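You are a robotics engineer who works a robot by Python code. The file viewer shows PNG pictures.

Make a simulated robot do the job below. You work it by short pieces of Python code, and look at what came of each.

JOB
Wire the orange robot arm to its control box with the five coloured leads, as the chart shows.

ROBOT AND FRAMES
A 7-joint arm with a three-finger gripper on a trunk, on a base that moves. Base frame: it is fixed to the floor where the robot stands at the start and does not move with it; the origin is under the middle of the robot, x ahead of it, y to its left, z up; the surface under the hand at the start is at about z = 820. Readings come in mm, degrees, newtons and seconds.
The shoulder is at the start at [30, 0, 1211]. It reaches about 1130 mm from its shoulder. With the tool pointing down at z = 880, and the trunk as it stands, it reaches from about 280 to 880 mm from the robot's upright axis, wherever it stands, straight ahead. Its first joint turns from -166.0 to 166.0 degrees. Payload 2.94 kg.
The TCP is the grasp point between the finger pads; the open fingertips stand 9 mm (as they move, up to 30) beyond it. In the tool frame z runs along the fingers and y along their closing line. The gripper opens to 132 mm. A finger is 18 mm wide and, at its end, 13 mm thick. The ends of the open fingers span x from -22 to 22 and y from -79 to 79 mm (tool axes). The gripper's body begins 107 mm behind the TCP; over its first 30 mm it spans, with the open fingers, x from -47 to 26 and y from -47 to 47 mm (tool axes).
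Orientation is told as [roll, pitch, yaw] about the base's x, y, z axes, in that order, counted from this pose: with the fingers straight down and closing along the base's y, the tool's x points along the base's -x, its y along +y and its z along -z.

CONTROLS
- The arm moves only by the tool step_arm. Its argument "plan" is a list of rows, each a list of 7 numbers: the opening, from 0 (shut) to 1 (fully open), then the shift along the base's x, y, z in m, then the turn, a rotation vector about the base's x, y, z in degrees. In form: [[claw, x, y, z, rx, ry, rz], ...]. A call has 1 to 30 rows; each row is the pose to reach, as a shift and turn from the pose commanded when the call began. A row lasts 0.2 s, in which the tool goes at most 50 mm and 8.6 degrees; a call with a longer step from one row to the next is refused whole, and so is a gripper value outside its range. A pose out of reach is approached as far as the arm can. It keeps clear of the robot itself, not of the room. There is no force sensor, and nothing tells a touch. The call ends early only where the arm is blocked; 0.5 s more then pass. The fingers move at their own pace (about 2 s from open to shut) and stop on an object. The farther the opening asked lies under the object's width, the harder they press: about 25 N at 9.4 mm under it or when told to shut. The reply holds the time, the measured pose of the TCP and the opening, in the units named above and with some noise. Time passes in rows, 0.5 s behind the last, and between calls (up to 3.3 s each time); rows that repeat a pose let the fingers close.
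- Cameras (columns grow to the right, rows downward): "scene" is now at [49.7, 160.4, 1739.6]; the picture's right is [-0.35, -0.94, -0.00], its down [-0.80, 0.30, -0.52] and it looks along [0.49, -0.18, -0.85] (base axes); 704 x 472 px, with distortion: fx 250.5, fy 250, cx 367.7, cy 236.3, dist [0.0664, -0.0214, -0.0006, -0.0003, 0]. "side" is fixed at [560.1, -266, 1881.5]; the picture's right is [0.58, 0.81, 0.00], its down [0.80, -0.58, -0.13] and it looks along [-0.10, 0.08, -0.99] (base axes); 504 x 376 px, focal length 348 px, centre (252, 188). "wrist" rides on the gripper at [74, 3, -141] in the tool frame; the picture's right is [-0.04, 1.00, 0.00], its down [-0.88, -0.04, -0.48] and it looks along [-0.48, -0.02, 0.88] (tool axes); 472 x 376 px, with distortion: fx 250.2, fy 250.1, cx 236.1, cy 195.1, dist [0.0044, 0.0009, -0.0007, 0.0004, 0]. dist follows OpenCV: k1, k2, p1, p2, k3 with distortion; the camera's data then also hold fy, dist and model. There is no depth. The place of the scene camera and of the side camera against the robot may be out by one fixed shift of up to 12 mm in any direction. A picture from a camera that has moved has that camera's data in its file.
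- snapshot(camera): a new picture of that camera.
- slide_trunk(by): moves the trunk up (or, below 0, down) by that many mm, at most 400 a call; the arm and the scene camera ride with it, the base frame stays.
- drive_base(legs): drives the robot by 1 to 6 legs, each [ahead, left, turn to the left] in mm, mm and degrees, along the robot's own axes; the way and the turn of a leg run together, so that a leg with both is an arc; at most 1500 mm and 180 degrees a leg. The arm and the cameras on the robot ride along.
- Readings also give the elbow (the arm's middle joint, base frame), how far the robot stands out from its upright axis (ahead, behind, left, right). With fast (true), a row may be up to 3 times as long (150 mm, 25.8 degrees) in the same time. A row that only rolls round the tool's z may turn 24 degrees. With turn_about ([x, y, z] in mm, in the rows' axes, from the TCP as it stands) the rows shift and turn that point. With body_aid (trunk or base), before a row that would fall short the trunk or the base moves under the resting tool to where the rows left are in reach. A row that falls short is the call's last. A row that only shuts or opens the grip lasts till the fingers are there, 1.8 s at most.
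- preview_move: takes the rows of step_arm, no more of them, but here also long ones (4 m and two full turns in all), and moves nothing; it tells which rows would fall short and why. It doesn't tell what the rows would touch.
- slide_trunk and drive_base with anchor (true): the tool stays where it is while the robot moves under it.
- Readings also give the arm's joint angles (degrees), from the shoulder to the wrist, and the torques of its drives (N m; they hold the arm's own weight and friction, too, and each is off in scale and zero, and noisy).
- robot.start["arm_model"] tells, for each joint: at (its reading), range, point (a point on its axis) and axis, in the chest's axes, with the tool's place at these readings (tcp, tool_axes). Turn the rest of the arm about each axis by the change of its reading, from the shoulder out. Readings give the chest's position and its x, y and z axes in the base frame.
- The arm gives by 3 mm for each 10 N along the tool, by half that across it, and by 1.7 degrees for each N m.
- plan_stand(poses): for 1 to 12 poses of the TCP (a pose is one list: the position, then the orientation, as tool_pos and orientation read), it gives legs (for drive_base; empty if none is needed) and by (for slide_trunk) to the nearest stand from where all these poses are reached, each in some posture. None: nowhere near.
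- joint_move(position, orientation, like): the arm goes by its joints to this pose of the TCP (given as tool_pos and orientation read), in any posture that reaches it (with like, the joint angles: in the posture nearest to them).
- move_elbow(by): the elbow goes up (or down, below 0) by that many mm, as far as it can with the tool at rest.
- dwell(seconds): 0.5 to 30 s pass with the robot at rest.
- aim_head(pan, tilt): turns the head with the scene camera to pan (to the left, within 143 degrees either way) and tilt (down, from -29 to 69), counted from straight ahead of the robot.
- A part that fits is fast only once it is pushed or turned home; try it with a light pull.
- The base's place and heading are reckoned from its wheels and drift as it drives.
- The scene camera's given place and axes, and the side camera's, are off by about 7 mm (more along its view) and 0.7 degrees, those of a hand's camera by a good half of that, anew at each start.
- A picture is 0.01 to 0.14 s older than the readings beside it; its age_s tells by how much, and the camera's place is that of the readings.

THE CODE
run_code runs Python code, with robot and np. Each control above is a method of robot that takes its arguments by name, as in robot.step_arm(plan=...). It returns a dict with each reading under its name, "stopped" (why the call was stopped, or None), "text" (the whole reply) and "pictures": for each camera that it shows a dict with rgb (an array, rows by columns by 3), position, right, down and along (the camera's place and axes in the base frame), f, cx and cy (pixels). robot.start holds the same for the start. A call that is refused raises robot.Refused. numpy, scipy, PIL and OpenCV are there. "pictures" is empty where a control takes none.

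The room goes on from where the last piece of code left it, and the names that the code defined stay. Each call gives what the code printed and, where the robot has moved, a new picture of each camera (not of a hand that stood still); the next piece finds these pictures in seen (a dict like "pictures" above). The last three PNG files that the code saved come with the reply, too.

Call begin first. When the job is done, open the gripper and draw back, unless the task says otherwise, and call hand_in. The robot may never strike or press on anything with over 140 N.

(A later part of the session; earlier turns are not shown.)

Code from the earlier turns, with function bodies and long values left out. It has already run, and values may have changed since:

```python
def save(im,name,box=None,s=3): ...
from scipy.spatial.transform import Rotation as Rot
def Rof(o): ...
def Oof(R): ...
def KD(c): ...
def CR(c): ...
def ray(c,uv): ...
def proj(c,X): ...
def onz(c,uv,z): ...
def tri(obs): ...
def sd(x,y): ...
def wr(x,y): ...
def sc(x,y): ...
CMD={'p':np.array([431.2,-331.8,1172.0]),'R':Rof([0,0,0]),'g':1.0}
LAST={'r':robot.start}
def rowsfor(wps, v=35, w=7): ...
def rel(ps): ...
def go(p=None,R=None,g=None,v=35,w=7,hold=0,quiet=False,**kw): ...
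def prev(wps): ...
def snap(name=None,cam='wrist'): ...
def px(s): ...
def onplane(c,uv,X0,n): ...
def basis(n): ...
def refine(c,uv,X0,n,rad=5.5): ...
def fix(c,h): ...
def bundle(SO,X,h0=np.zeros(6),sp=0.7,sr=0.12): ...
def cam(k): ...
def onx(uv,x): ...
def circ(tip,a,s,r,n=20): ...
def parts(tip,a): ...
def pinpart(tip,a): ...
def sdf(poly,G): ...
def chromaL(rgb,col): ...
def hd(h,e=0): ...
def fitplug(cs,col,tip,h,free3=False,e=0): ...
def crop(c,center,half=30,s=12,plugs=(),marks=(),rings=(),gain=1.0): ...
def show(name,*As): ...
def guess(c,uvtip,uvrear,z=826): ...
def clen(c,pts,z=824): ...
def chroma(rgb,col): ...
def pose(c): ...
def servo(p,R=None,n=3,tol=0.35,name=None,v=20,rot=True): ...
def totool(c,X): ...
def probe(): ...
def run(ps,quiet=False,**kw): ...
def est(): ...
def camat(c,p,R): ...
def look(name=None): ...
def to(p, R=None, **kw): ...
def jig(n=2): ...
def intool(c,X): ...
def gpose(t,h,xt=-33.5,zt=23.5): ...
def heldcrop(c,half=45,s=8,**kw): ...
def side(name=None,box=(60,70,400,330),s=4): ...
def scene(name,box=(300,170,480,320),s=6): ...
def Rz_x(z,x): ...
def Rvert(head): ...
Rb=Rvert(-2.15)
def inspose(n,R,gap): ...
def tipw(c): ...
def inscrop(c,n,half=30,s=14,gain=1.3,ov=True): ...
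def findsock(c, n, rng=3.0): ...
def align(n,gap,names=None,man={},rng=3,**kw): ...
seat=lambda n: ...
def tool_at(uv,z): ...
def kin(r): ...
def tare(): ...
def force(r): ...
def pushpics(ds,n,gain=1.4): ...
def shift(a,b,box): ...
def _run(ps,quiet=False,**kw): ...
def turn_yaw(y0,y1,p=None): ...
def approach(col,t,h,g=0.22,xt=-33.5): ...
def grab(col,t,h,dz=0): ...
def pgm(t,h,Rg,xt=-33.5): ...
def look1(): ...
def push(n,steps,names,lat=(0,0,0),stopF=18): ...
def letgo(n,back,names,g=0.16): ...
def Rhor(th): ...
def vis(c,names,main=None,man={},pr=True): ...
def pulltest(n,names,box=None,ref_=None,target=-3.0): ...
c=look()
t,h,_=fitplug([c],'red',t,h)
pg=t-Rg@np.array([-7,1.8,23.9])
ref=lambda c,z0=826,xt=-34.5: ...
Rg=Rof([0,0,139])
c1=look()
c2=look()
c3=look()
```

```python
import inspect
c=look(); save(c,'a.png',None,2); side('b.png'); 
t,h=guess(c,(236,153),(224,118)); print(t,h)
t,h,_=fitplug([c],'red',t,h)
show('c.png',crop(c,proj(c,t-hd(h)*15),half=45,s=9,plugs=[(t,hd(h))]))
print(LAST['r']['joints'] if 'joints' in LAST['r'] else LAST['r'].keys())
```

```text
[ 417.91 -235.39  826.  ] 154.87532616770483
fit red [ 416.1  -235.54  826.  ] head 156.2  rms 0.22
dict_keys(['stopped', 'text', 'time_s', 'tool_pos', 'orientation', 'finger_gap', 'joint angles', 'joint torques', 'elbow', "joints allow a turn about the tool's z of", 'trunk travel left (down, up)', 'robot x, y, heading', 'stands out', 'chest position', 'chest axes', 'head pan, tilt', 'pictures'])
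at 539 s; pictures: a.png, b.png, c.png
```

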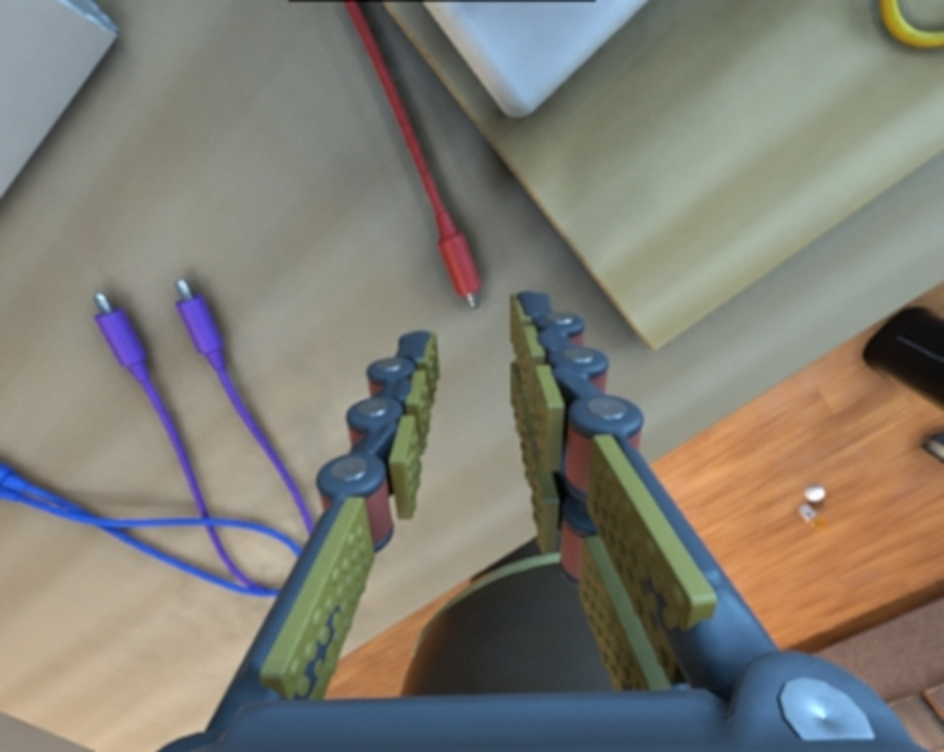

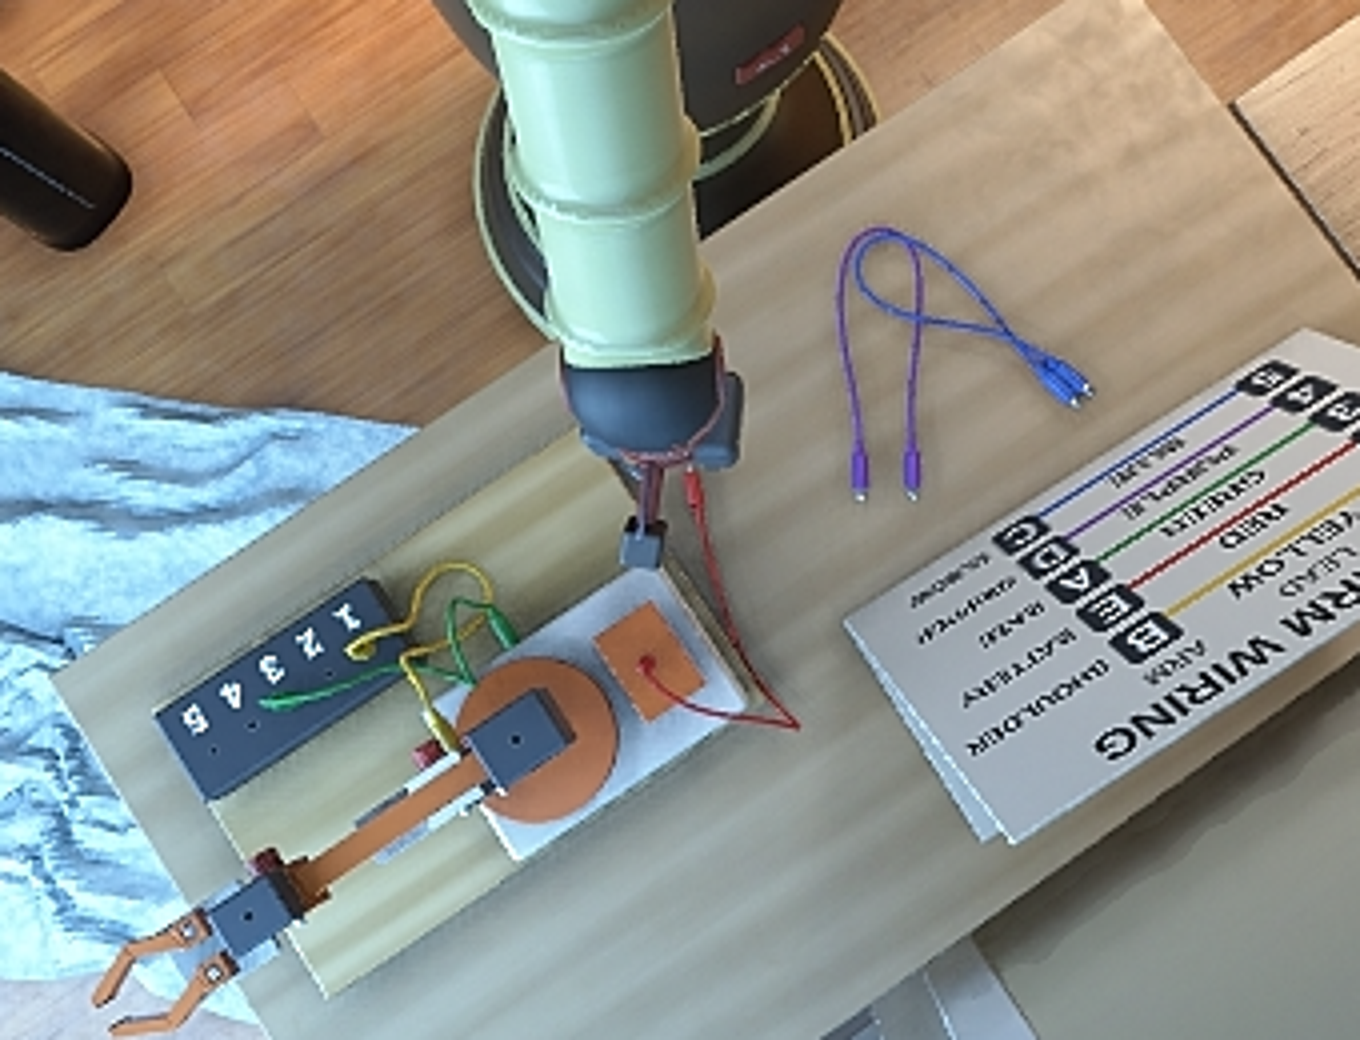

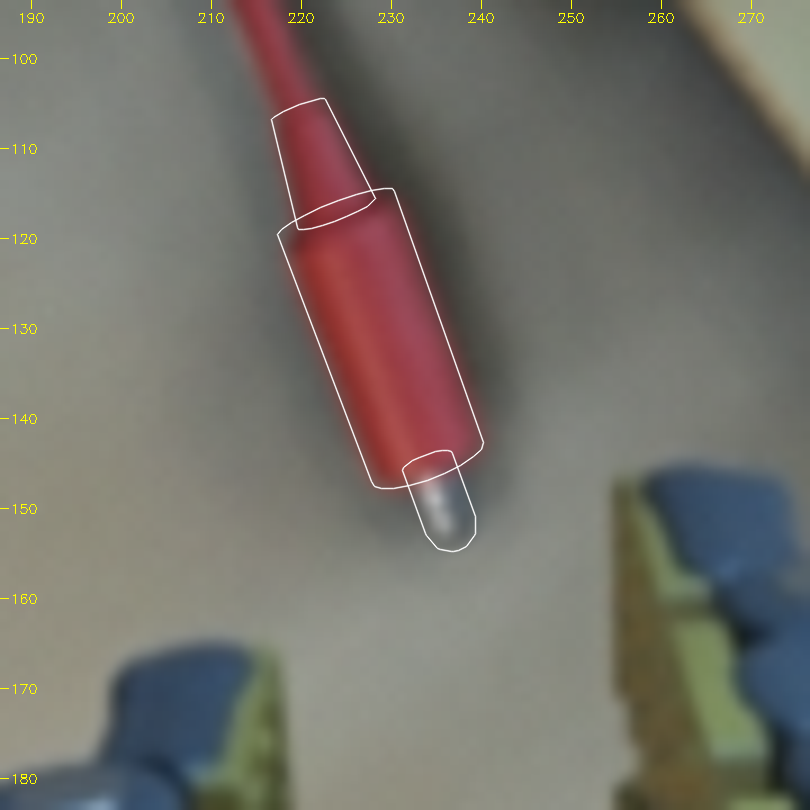

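```python
for uv in [(327,174),(196,5),(258,58)]:
    print(uv,onz(c,uv,838.3),onz(c,uv,866))
tr,hr=t.copy(),h
pg,Rg=gpose(tr,hr,-34.5); print(pg)
go(np.array([440,-245,935.]),quiet=True)
r=turn_yaw(139,-198); print(r['text'])
c=look(); save(c,'a.png',None,2)
```

```text
(327, 174) [ 349.45 -284.88  838.3 ] [ 365.9  -285.26  866.  ]
(196, 5) [ 514.98 -289.89  838.3 ] [ 509.55 -289.6   866.  ]
(258, 58) [ 462.78 -299.85  838.3 ] [ 464.25 -298.25  866.  ]
[ 447.9  -248.93  849.5 ]
time_s: 549.7
tool_pos: [438.6, -244.3, 935.6]
orientation: [-0.2, -0.1, 162.1]
finger_gap: 26.6
joint angles: [31.1, 2.6, 53.5, 91.9, 0.5, 31.8, 166.4]
joint torques: [-0.33, -23.88, -22.66, -9.83, 0.01, 0.33, -0.24]
elbow: [216.9, -112.4, 1533.5]
joints allow a turn about the tool's z of: [0.0, -340.0]
trunk travel left (down, up): [-286.0, 254.0]
robot x, y, heading: [-0.1, -1.2, 0.0]
stands out: [532.0, 270.0, 272.0, 308.0]
chest position: [4.2, -1.9, 1219.5]
chest axes: [[1.0, 0.0, -0.0036], [0.0, 1.0, 0.0009], [0.0036, -0.0009, 1.0]]
head pan, tilt: [-20.3, 58.3]
at 550 s; pictures: scene, wrist, side, a.png
```

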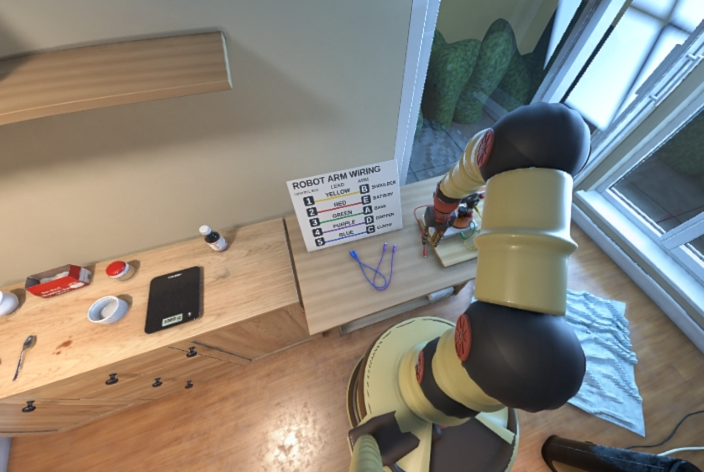

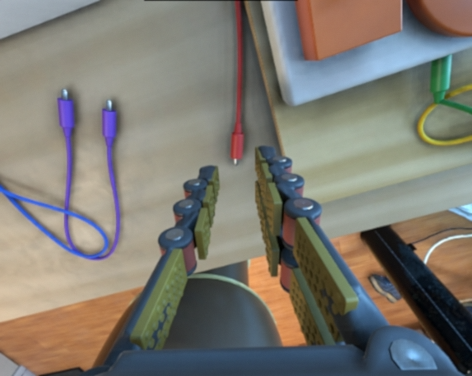

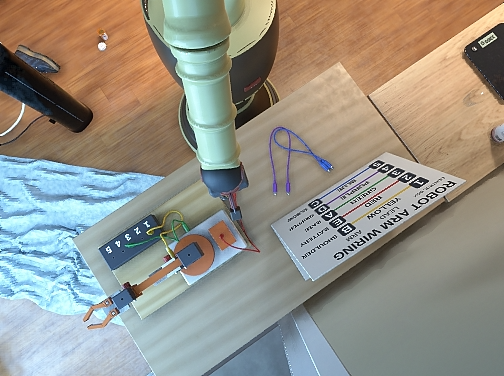

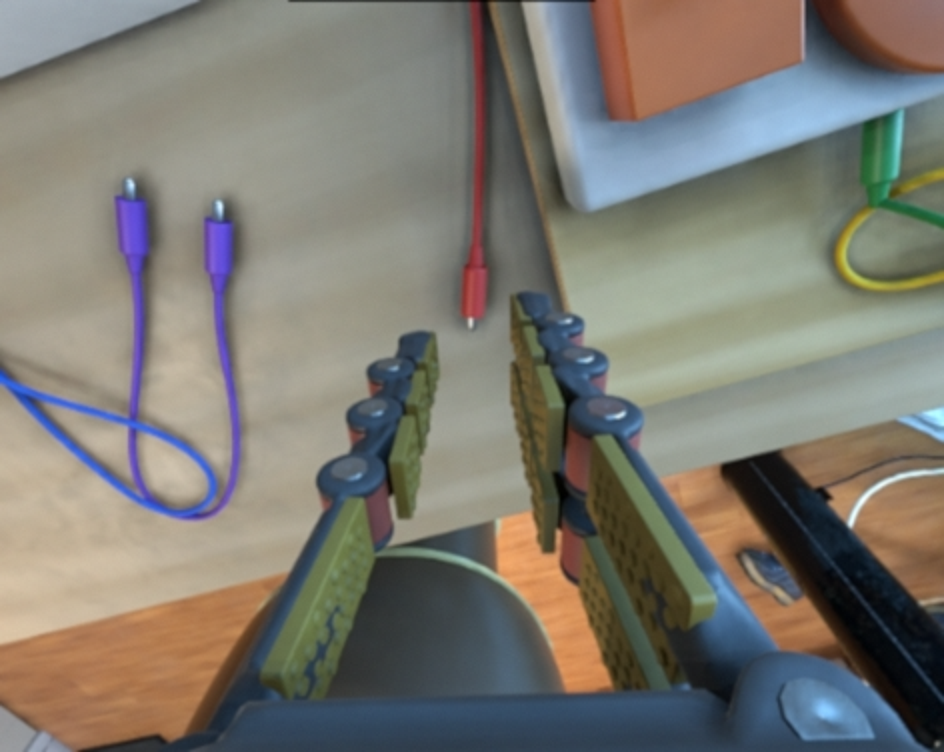

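```python
def approach2(col,t,h,yaw,g=0.18,xt=-34.5,stages=(40,20,5,0)):
    # grip with a hand yaw that differs a little from the plug's heading
    go(g=g,quiet=True); look()
    for dz in stages:
        m=t-hd(h)*25; te=m+hd(yaw)*25
        pg,Rg=gpose(te,yaw,xt); pg=pg-Rg@np.array([0,-.6,0])
        r=to(pg+[0,0,dz],Rg,v=15 if dz>10 else 5); c=look()
        if dz==0: jig(1); c=look()
        t,h,_=fitplug([c],col,t,h); print(dz,'in tool',intool(c,t),r['stopped'],r['joint angles'][6])
    show('a.png',crop(c,(236,190),half=60,s=7,plugs=[(t,hd(h))])); return t,h,c
tr,hr,c=approach2('red',tr,hr,-200,stages=(45,24))
save(c,'b.png',None,2)
```

```text
fit red [ 415.55 -234.26  826.  ] head 156.2  rms 0.19
45 in tool [-34.25  -3.99  68.74] None 168.4
fit red [ 416.81 -235.54  826.  ] head 155.9  rms 0.22
24 in tool [-32.36  -1.85  47.75] None 168.6
at 552 s; pictures: scene, wrist, side, a.png, b.png
```

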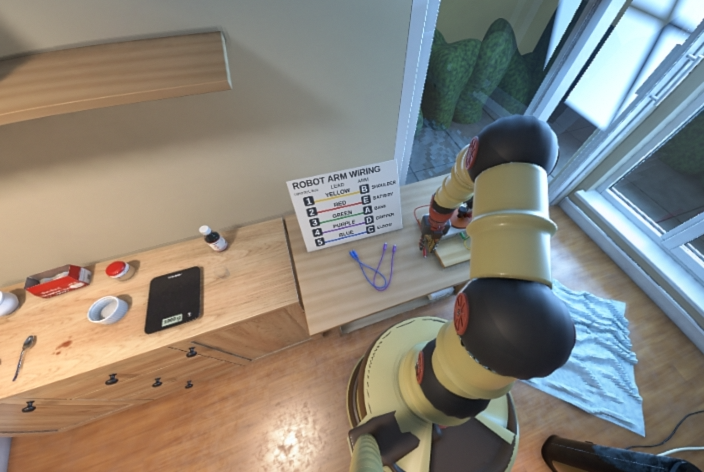

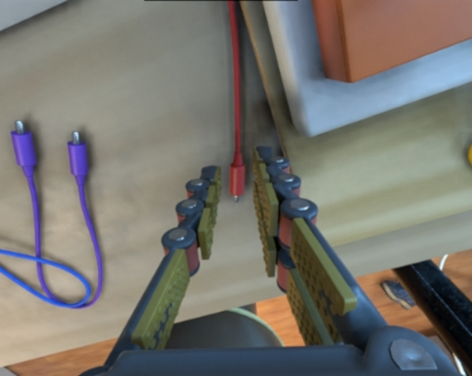

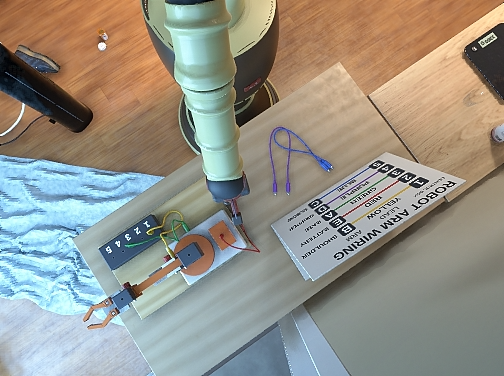

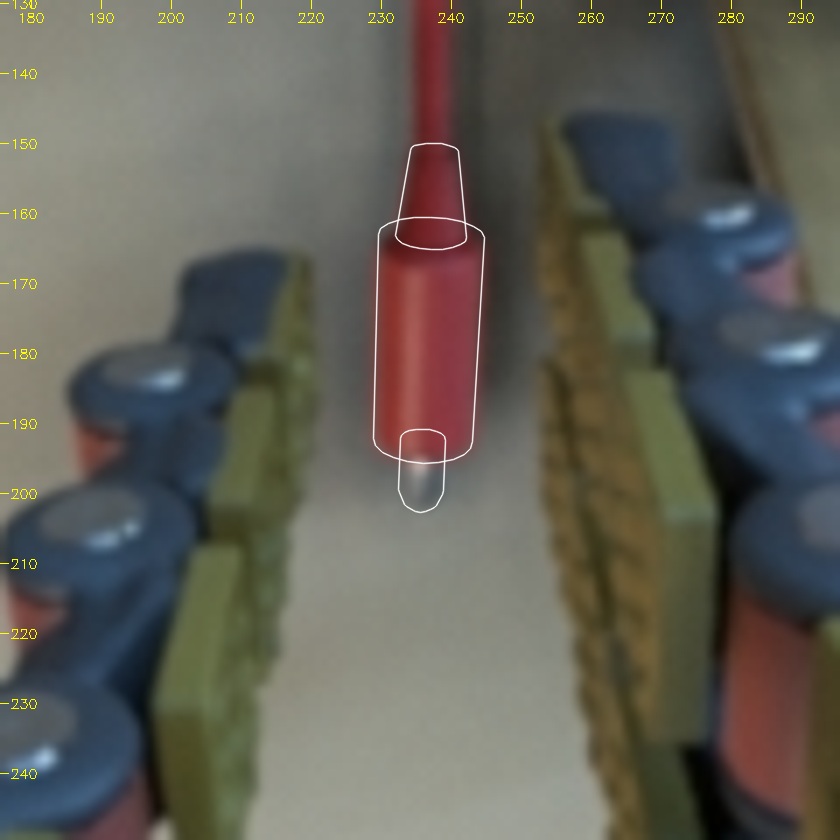

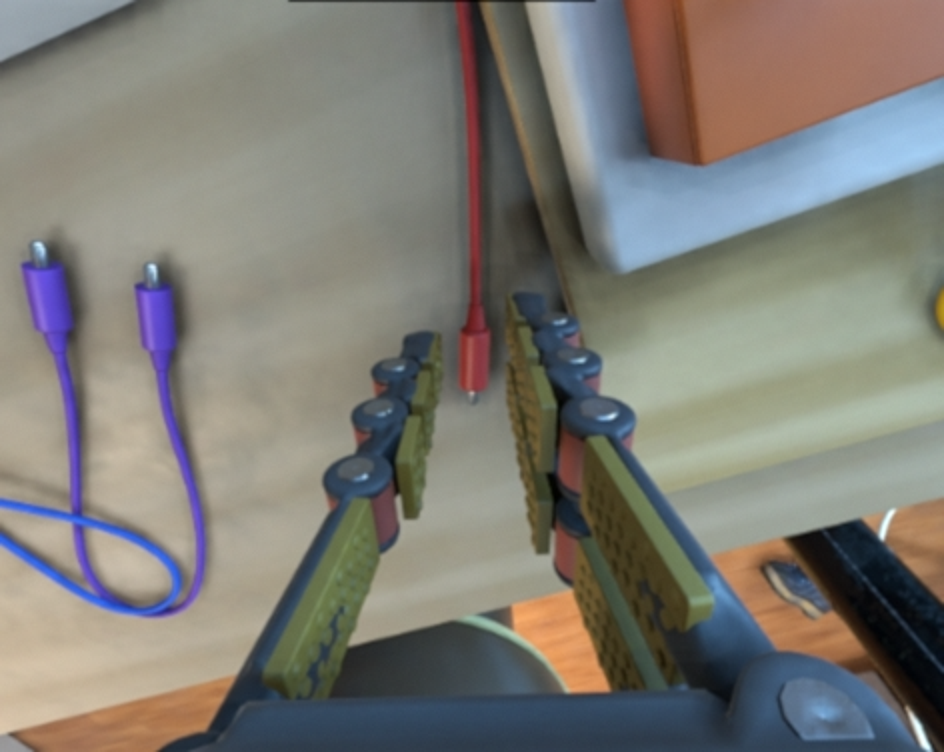

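```python
tr,hr,c=approach2('red',tr,hr,-200,stages=(10,4,0))
save(c,'b.png',None,2); print(LAST['r']['tool_pos'],LAST['r']['joint torques'])
```

```text
fit red [ 416.43 -236.58  826.  ] head 156.0  rms 0.24
10 in tool [-35.13   0.41  33.8 ] None 168.9
fit red [ 416.03 -236.39  826.  ] head 156.2  rms 0.23
4 in tool [-35.08  -1.35  27.73] None 168.6
fit red [ 416.33 -236.18  826.  ] head 156.2  rms 0.26
0 in tool [-34.26  -1.    23.61] None 168.7
[449.2, -247.7, 850.7] [-0.76, -25.75, -22.2, -8.72, 0.1, 0.28, -0.22]
at 555 s; pictures: scene, wrist, side, a.png, b.png
```

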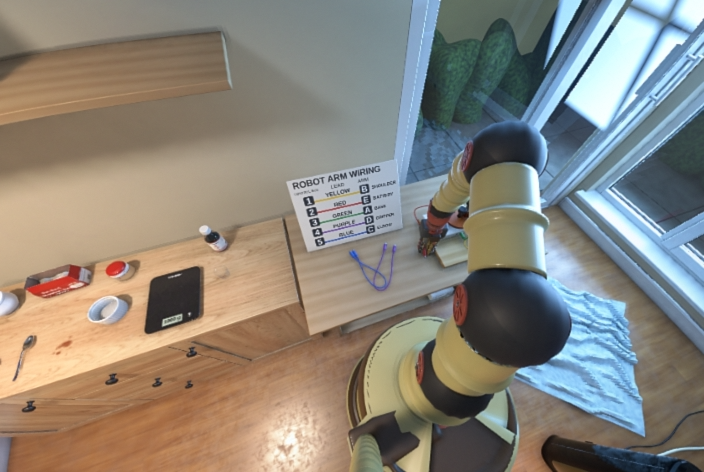

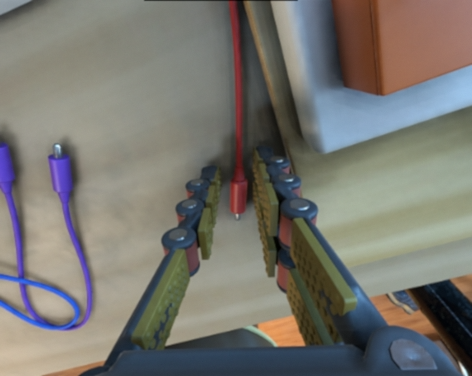

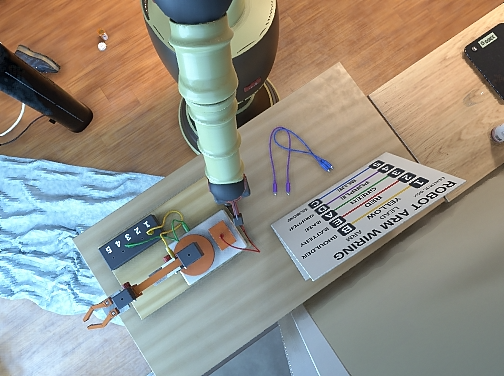

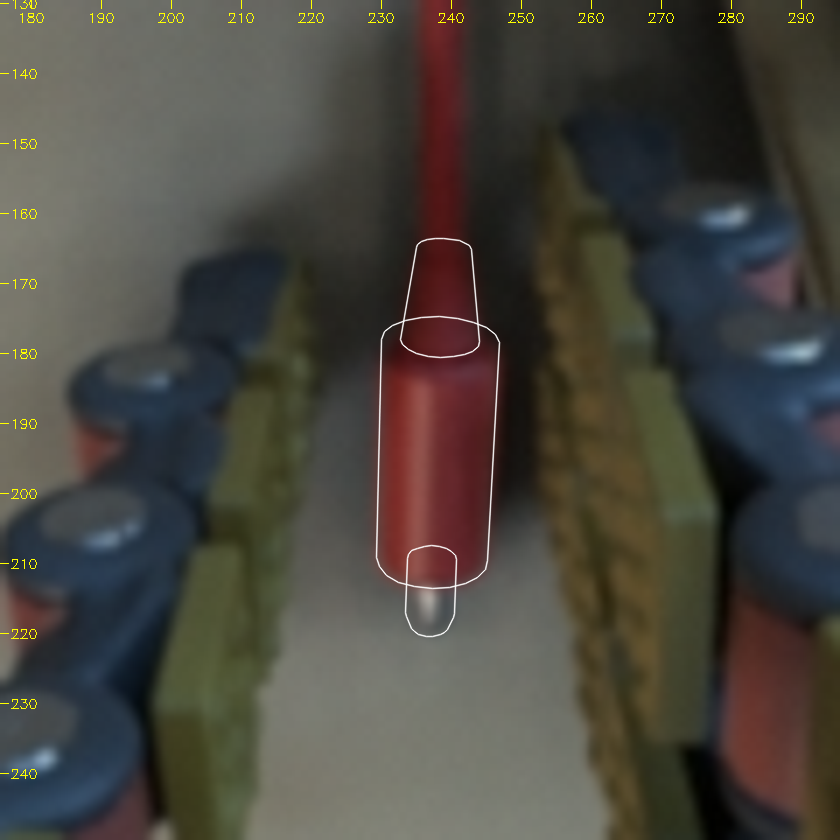

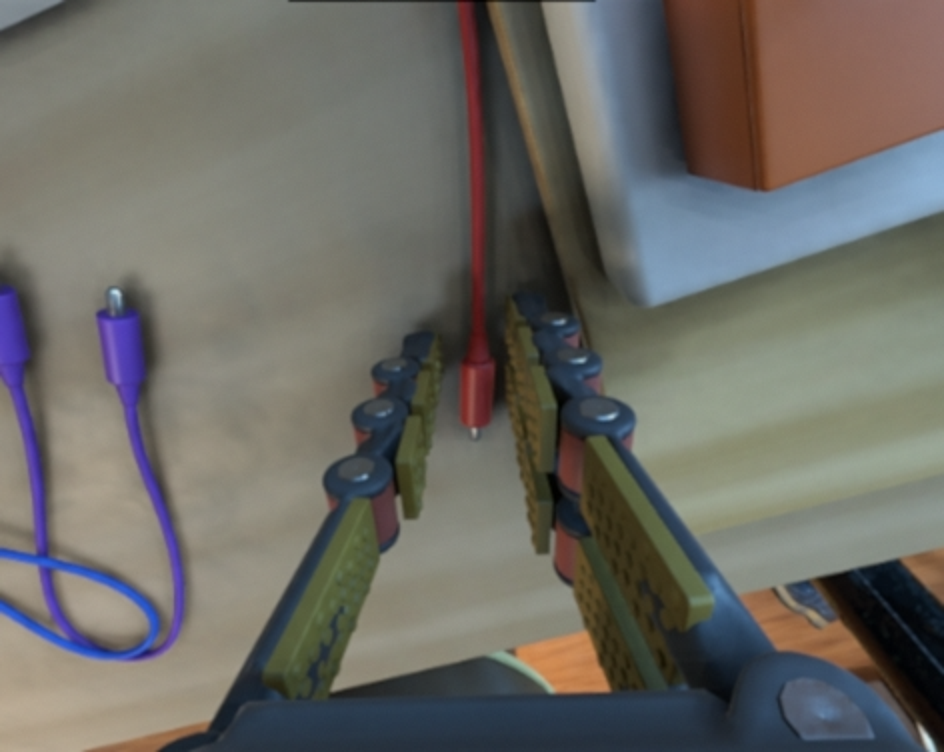

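```python
c=grab('red',tr,hr); print(LAST['r']['finger_gap'])
go(CMD['p']+[0,0,40],v=10,hold=1,quiet=True); c2=look(); print(LAST['r']['finger_gap'])
show('a.png',heldcrop(c),heldcrop(c2))
```

```text
t 557.6 pos [450.5, -248.3, 851.8] gap 11.3 err [-0.27  1.65  4.12] [ 0.09 -0.03  0.3 ] J [30.8, 12.7, 56.8, 85.8, 0.5, 24.5, 168.6]
held [-34.65  -0.2   24.23]
11.3
11.3
at 559 s; pictures: scene, wrist, side, a.png
```

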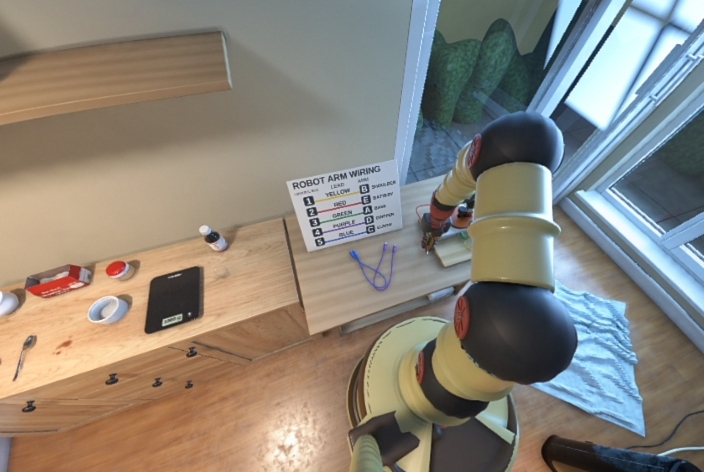

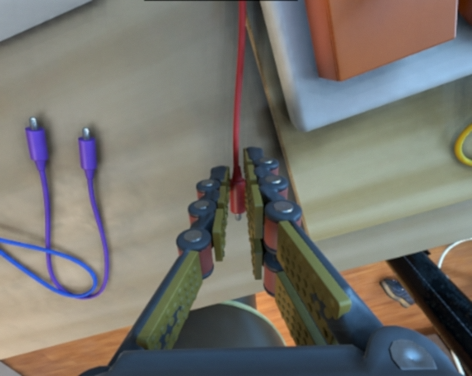

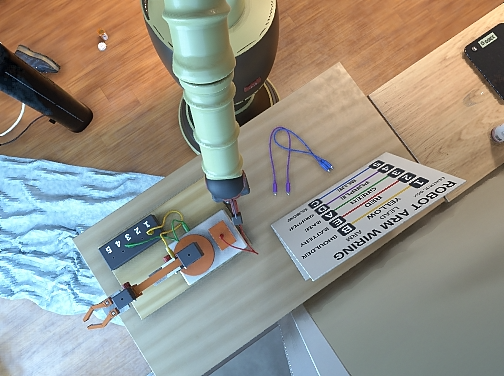

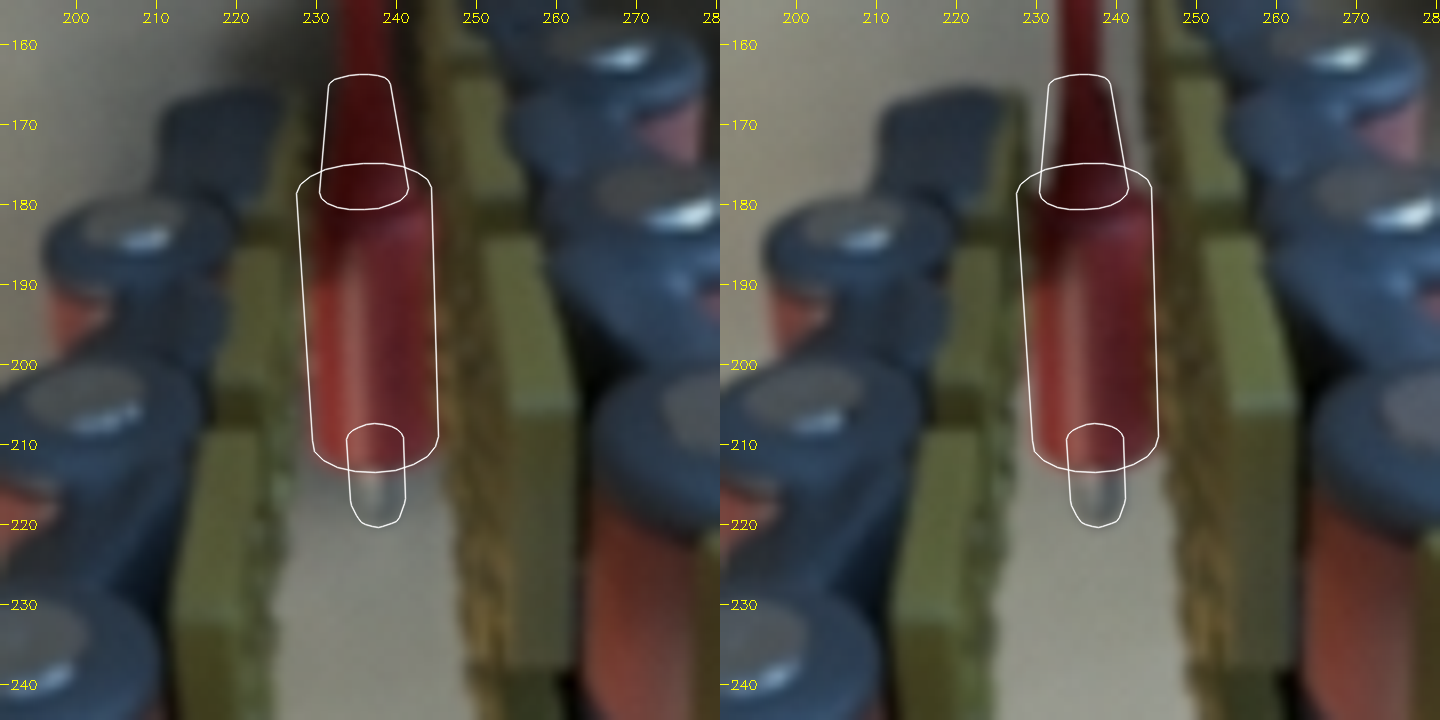

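```python
print(inspose('2',Rb,40))
R180=Rof([0,0,-180])
Rm=Rot.from_matrix([R180,Rb]).mean().as_matrix()
r=prev([([440,-270,1040],R180),([410,-400,1060],Rm),([380,-500,1040],Rb),(inspose('2',Rb,100),Rb),(inspose('2',Rb,0),Rb)])
```

```text
[ 373.59 -531.51  947.8 ]
every row is in reach
at 559 s; pictures: scene, wrist, side
```

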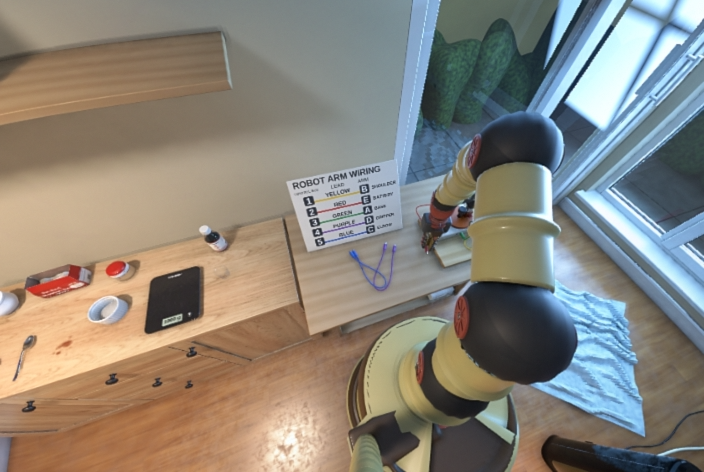

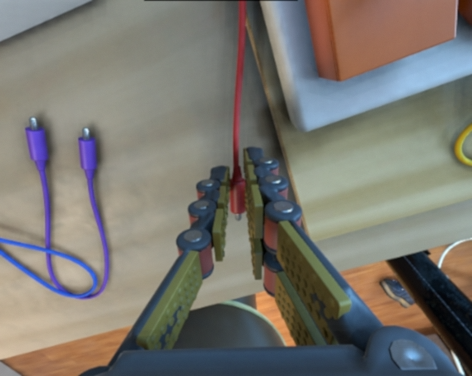

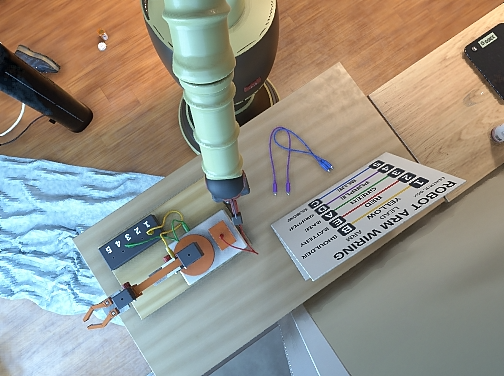

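```python
go([435,-255,1000],Rof([0,0,-190]),v=20,quiet=True)
r=go([340,-290,1080],R180,v=20,hold=2)
side('a.png'); scene('b.png',box=(380,150,530,290),s=7)
```

```text
t 562.8 pos [338.0, -288.9, 1080.9] gap 11.3 err [-2.   1.1  0.9] [ 0.  0. -0.] J [43.3, -14.6, 45.1, 103.3, 0.1, 46.2, 136.7]
at 563 s; pictures: scene, wrist, side, a.png, b.png
```

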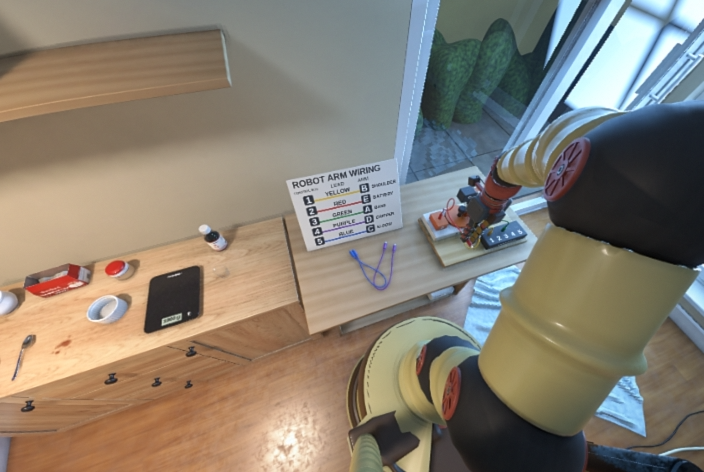

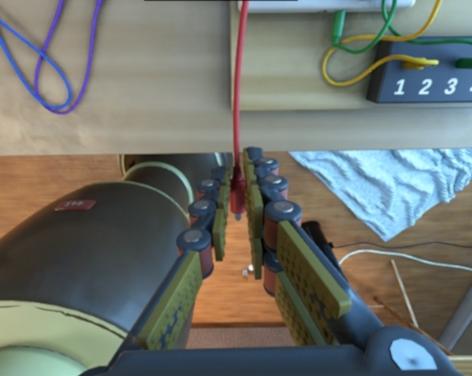

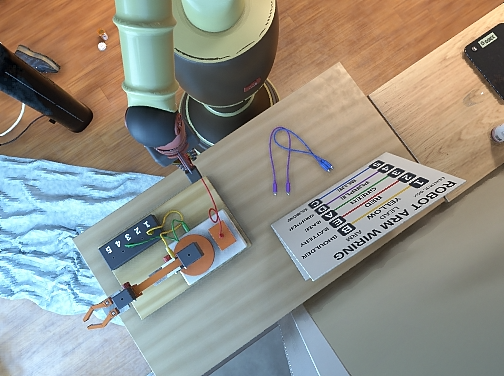

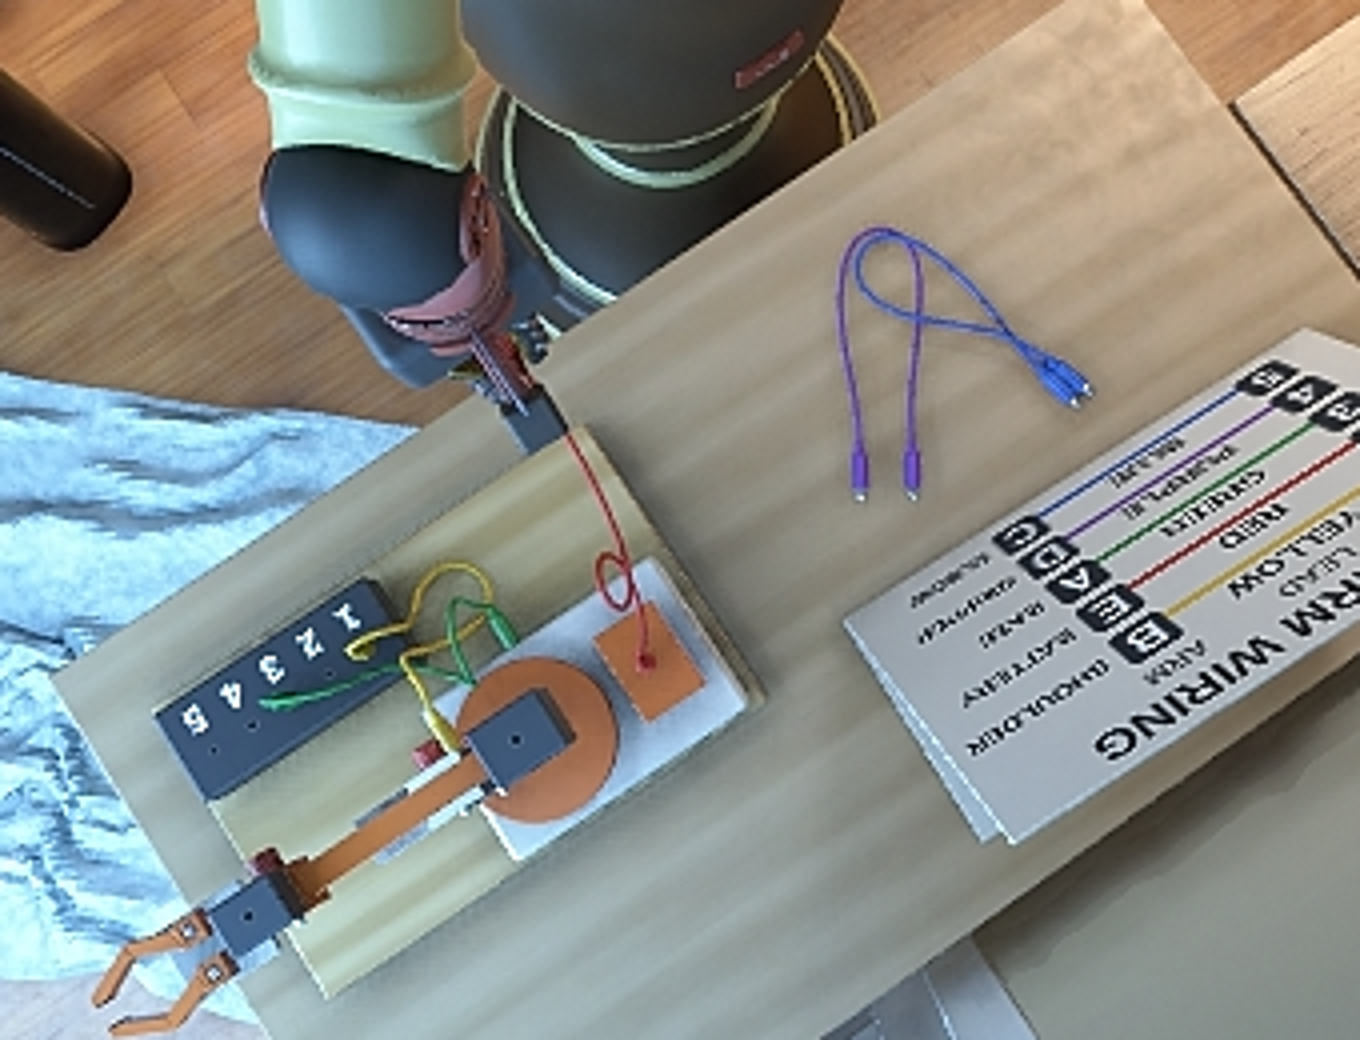

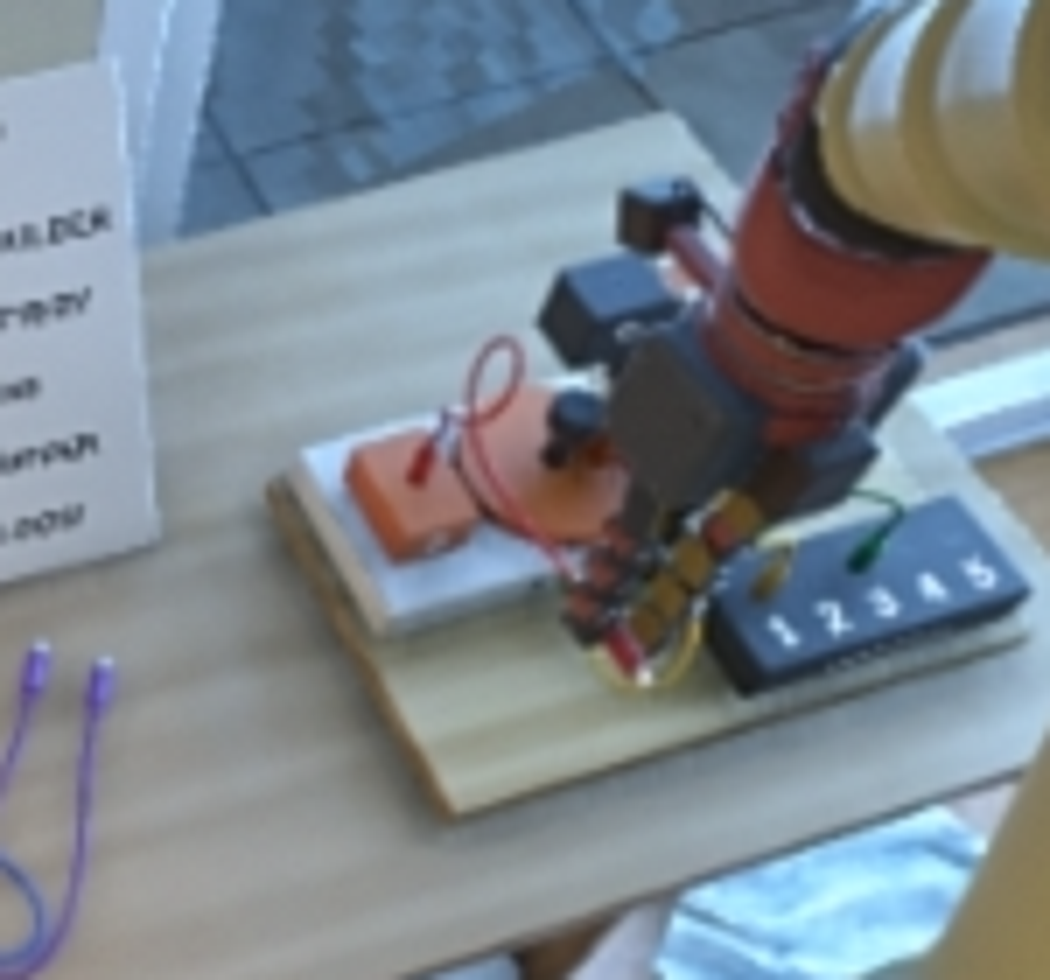

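```python
go([360,-400,1060],Rm,v=20,w=5,quiet=True)
r=go([374,-510,1020],Rb,v=20,w=5,hold=2)
c=look(); save(c,'c.png',None,2)
side('a.png'); scene('b.png',box=(380,150,530,290),s=7)
```

```text
t 568.0 pos [371.9, -506.2, 1021.5] gap 11.3 err [-2.1  3.8  1.5] [-0.03  0.1  -0.05] J [81.7, 12.8, 80.8, 58.8, 99.3, 85.0, 27.0]
at 568 s; pictures: scene, wrist, side, c.png, a.png, b.png
```

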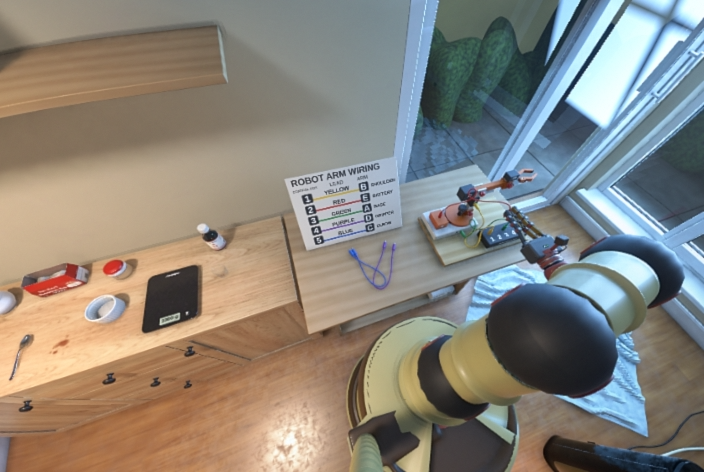

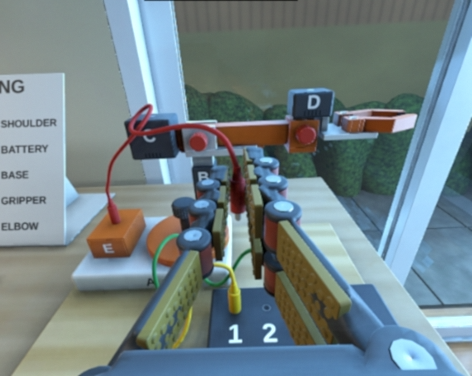

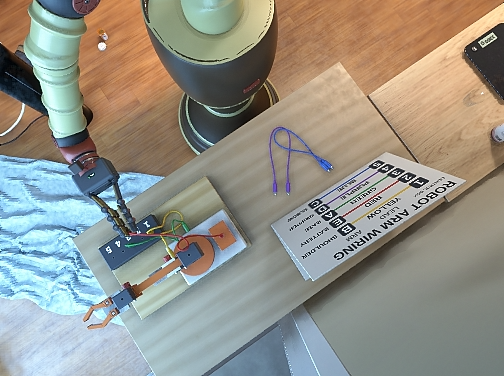

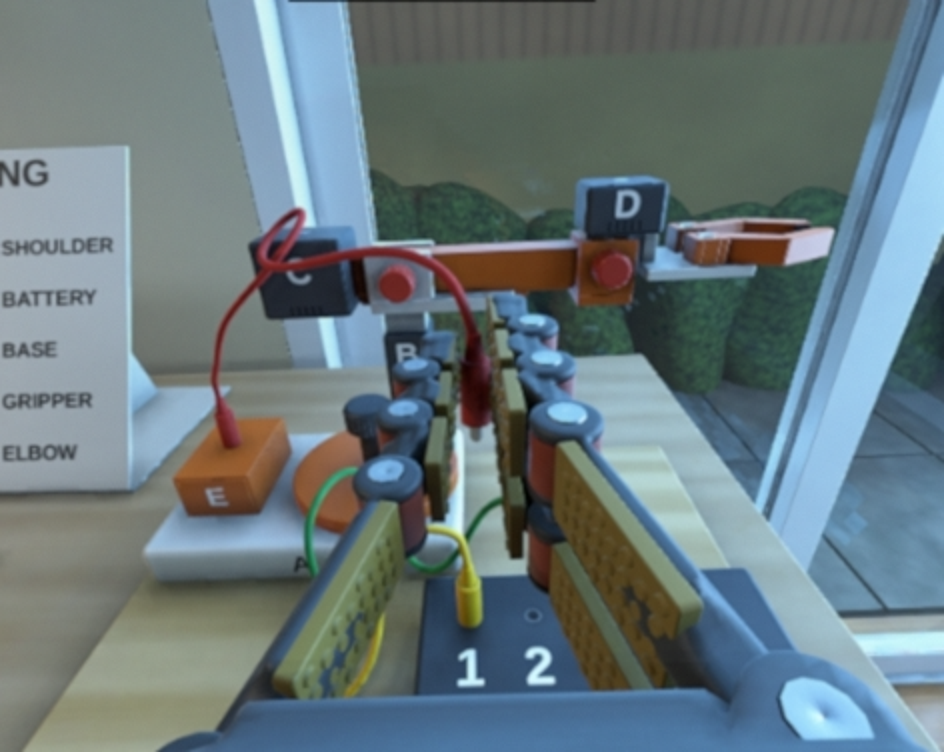

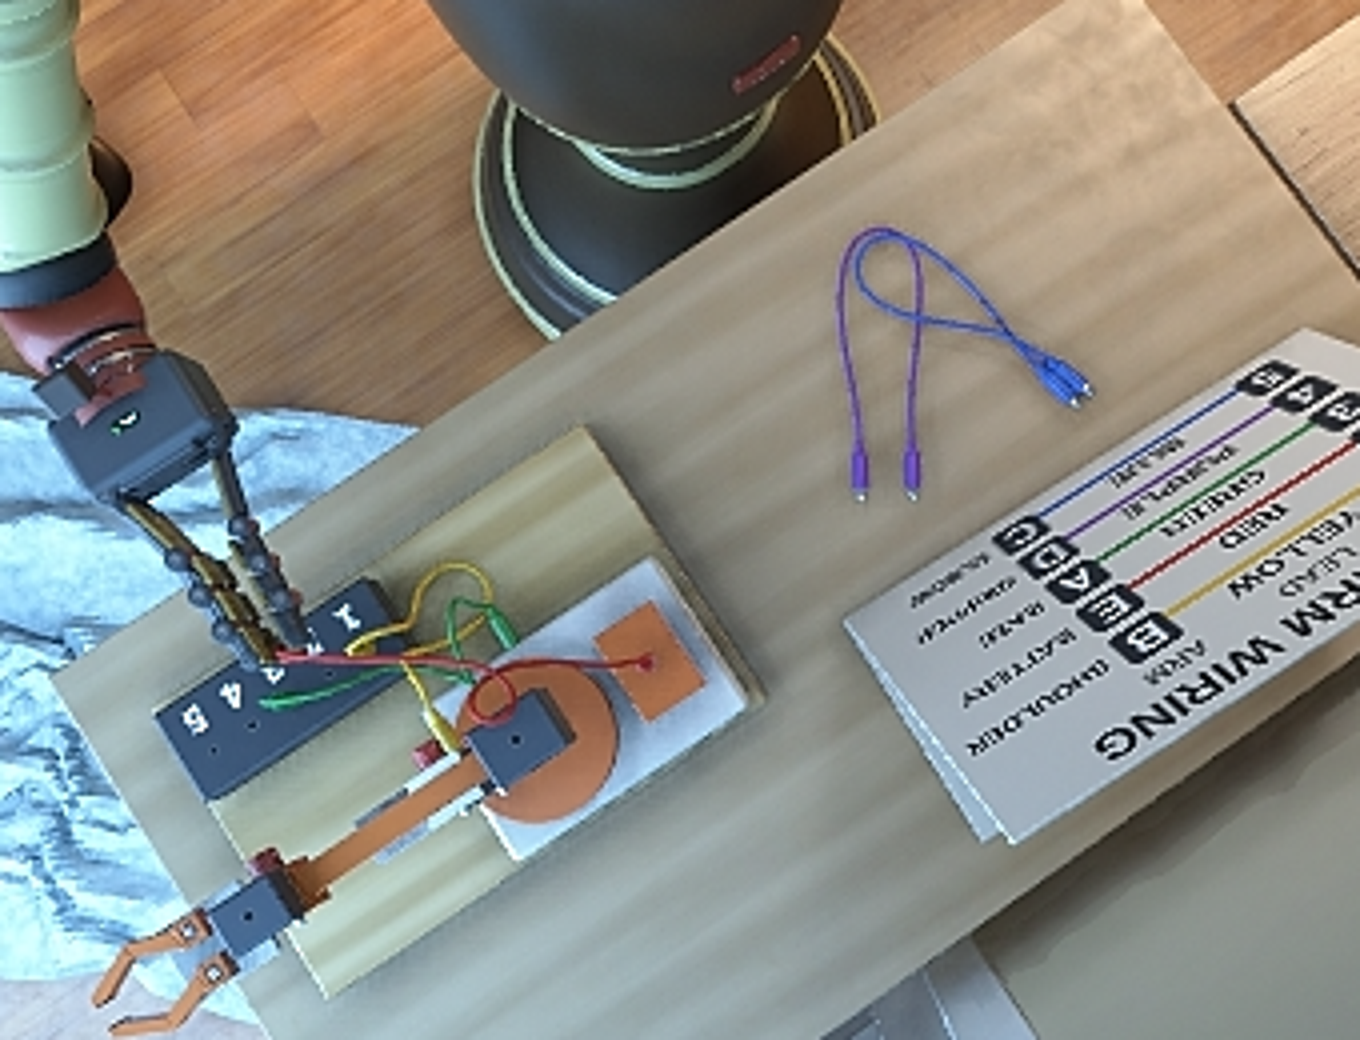

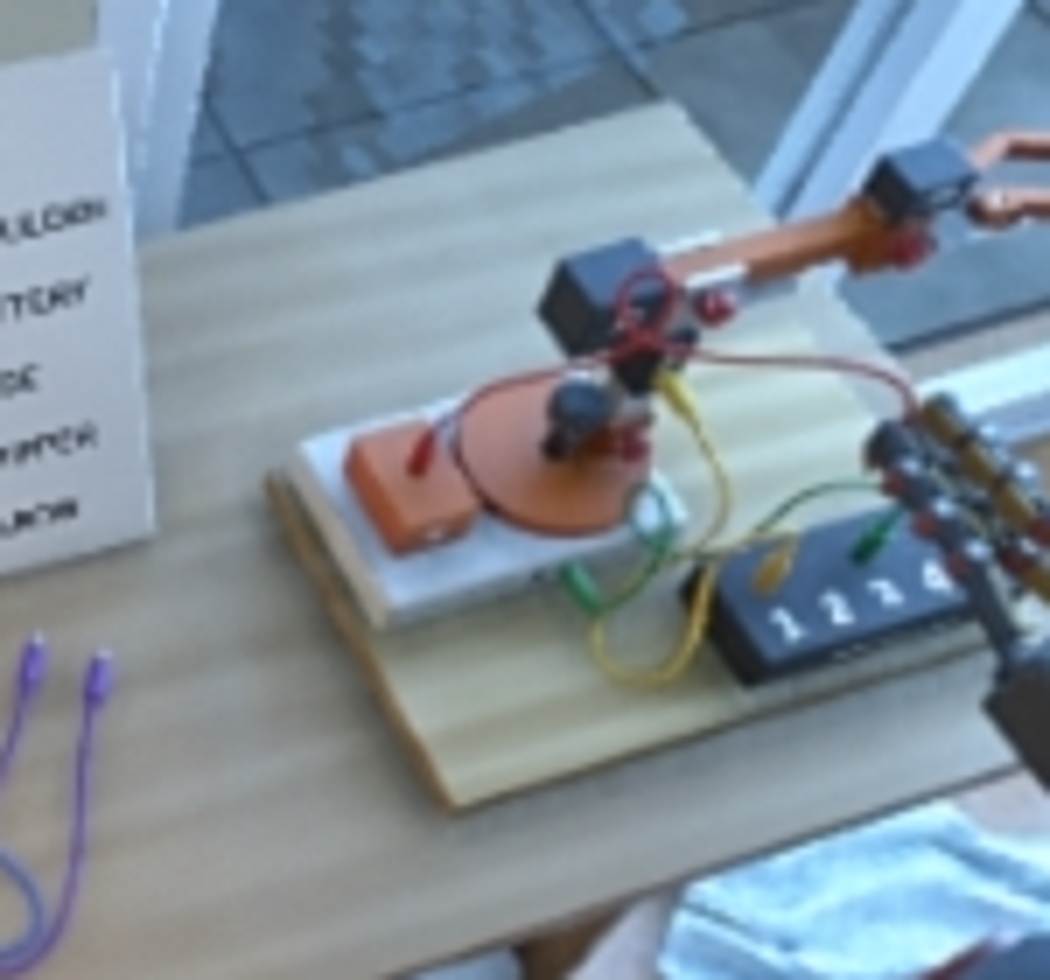

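```python
to(inspose('2',Rb,70),Rb,v=15); c0=look()
to(inspose('2',Rb,40),Rb,v=10); c=look(); save(c,'a.png',(100,60,380,340),3.5)
side('b.png',box=(90,150,270,310),s=6)
```

```text
at 571 s; pictures: scene, wrist, side, a.png, b.png
```

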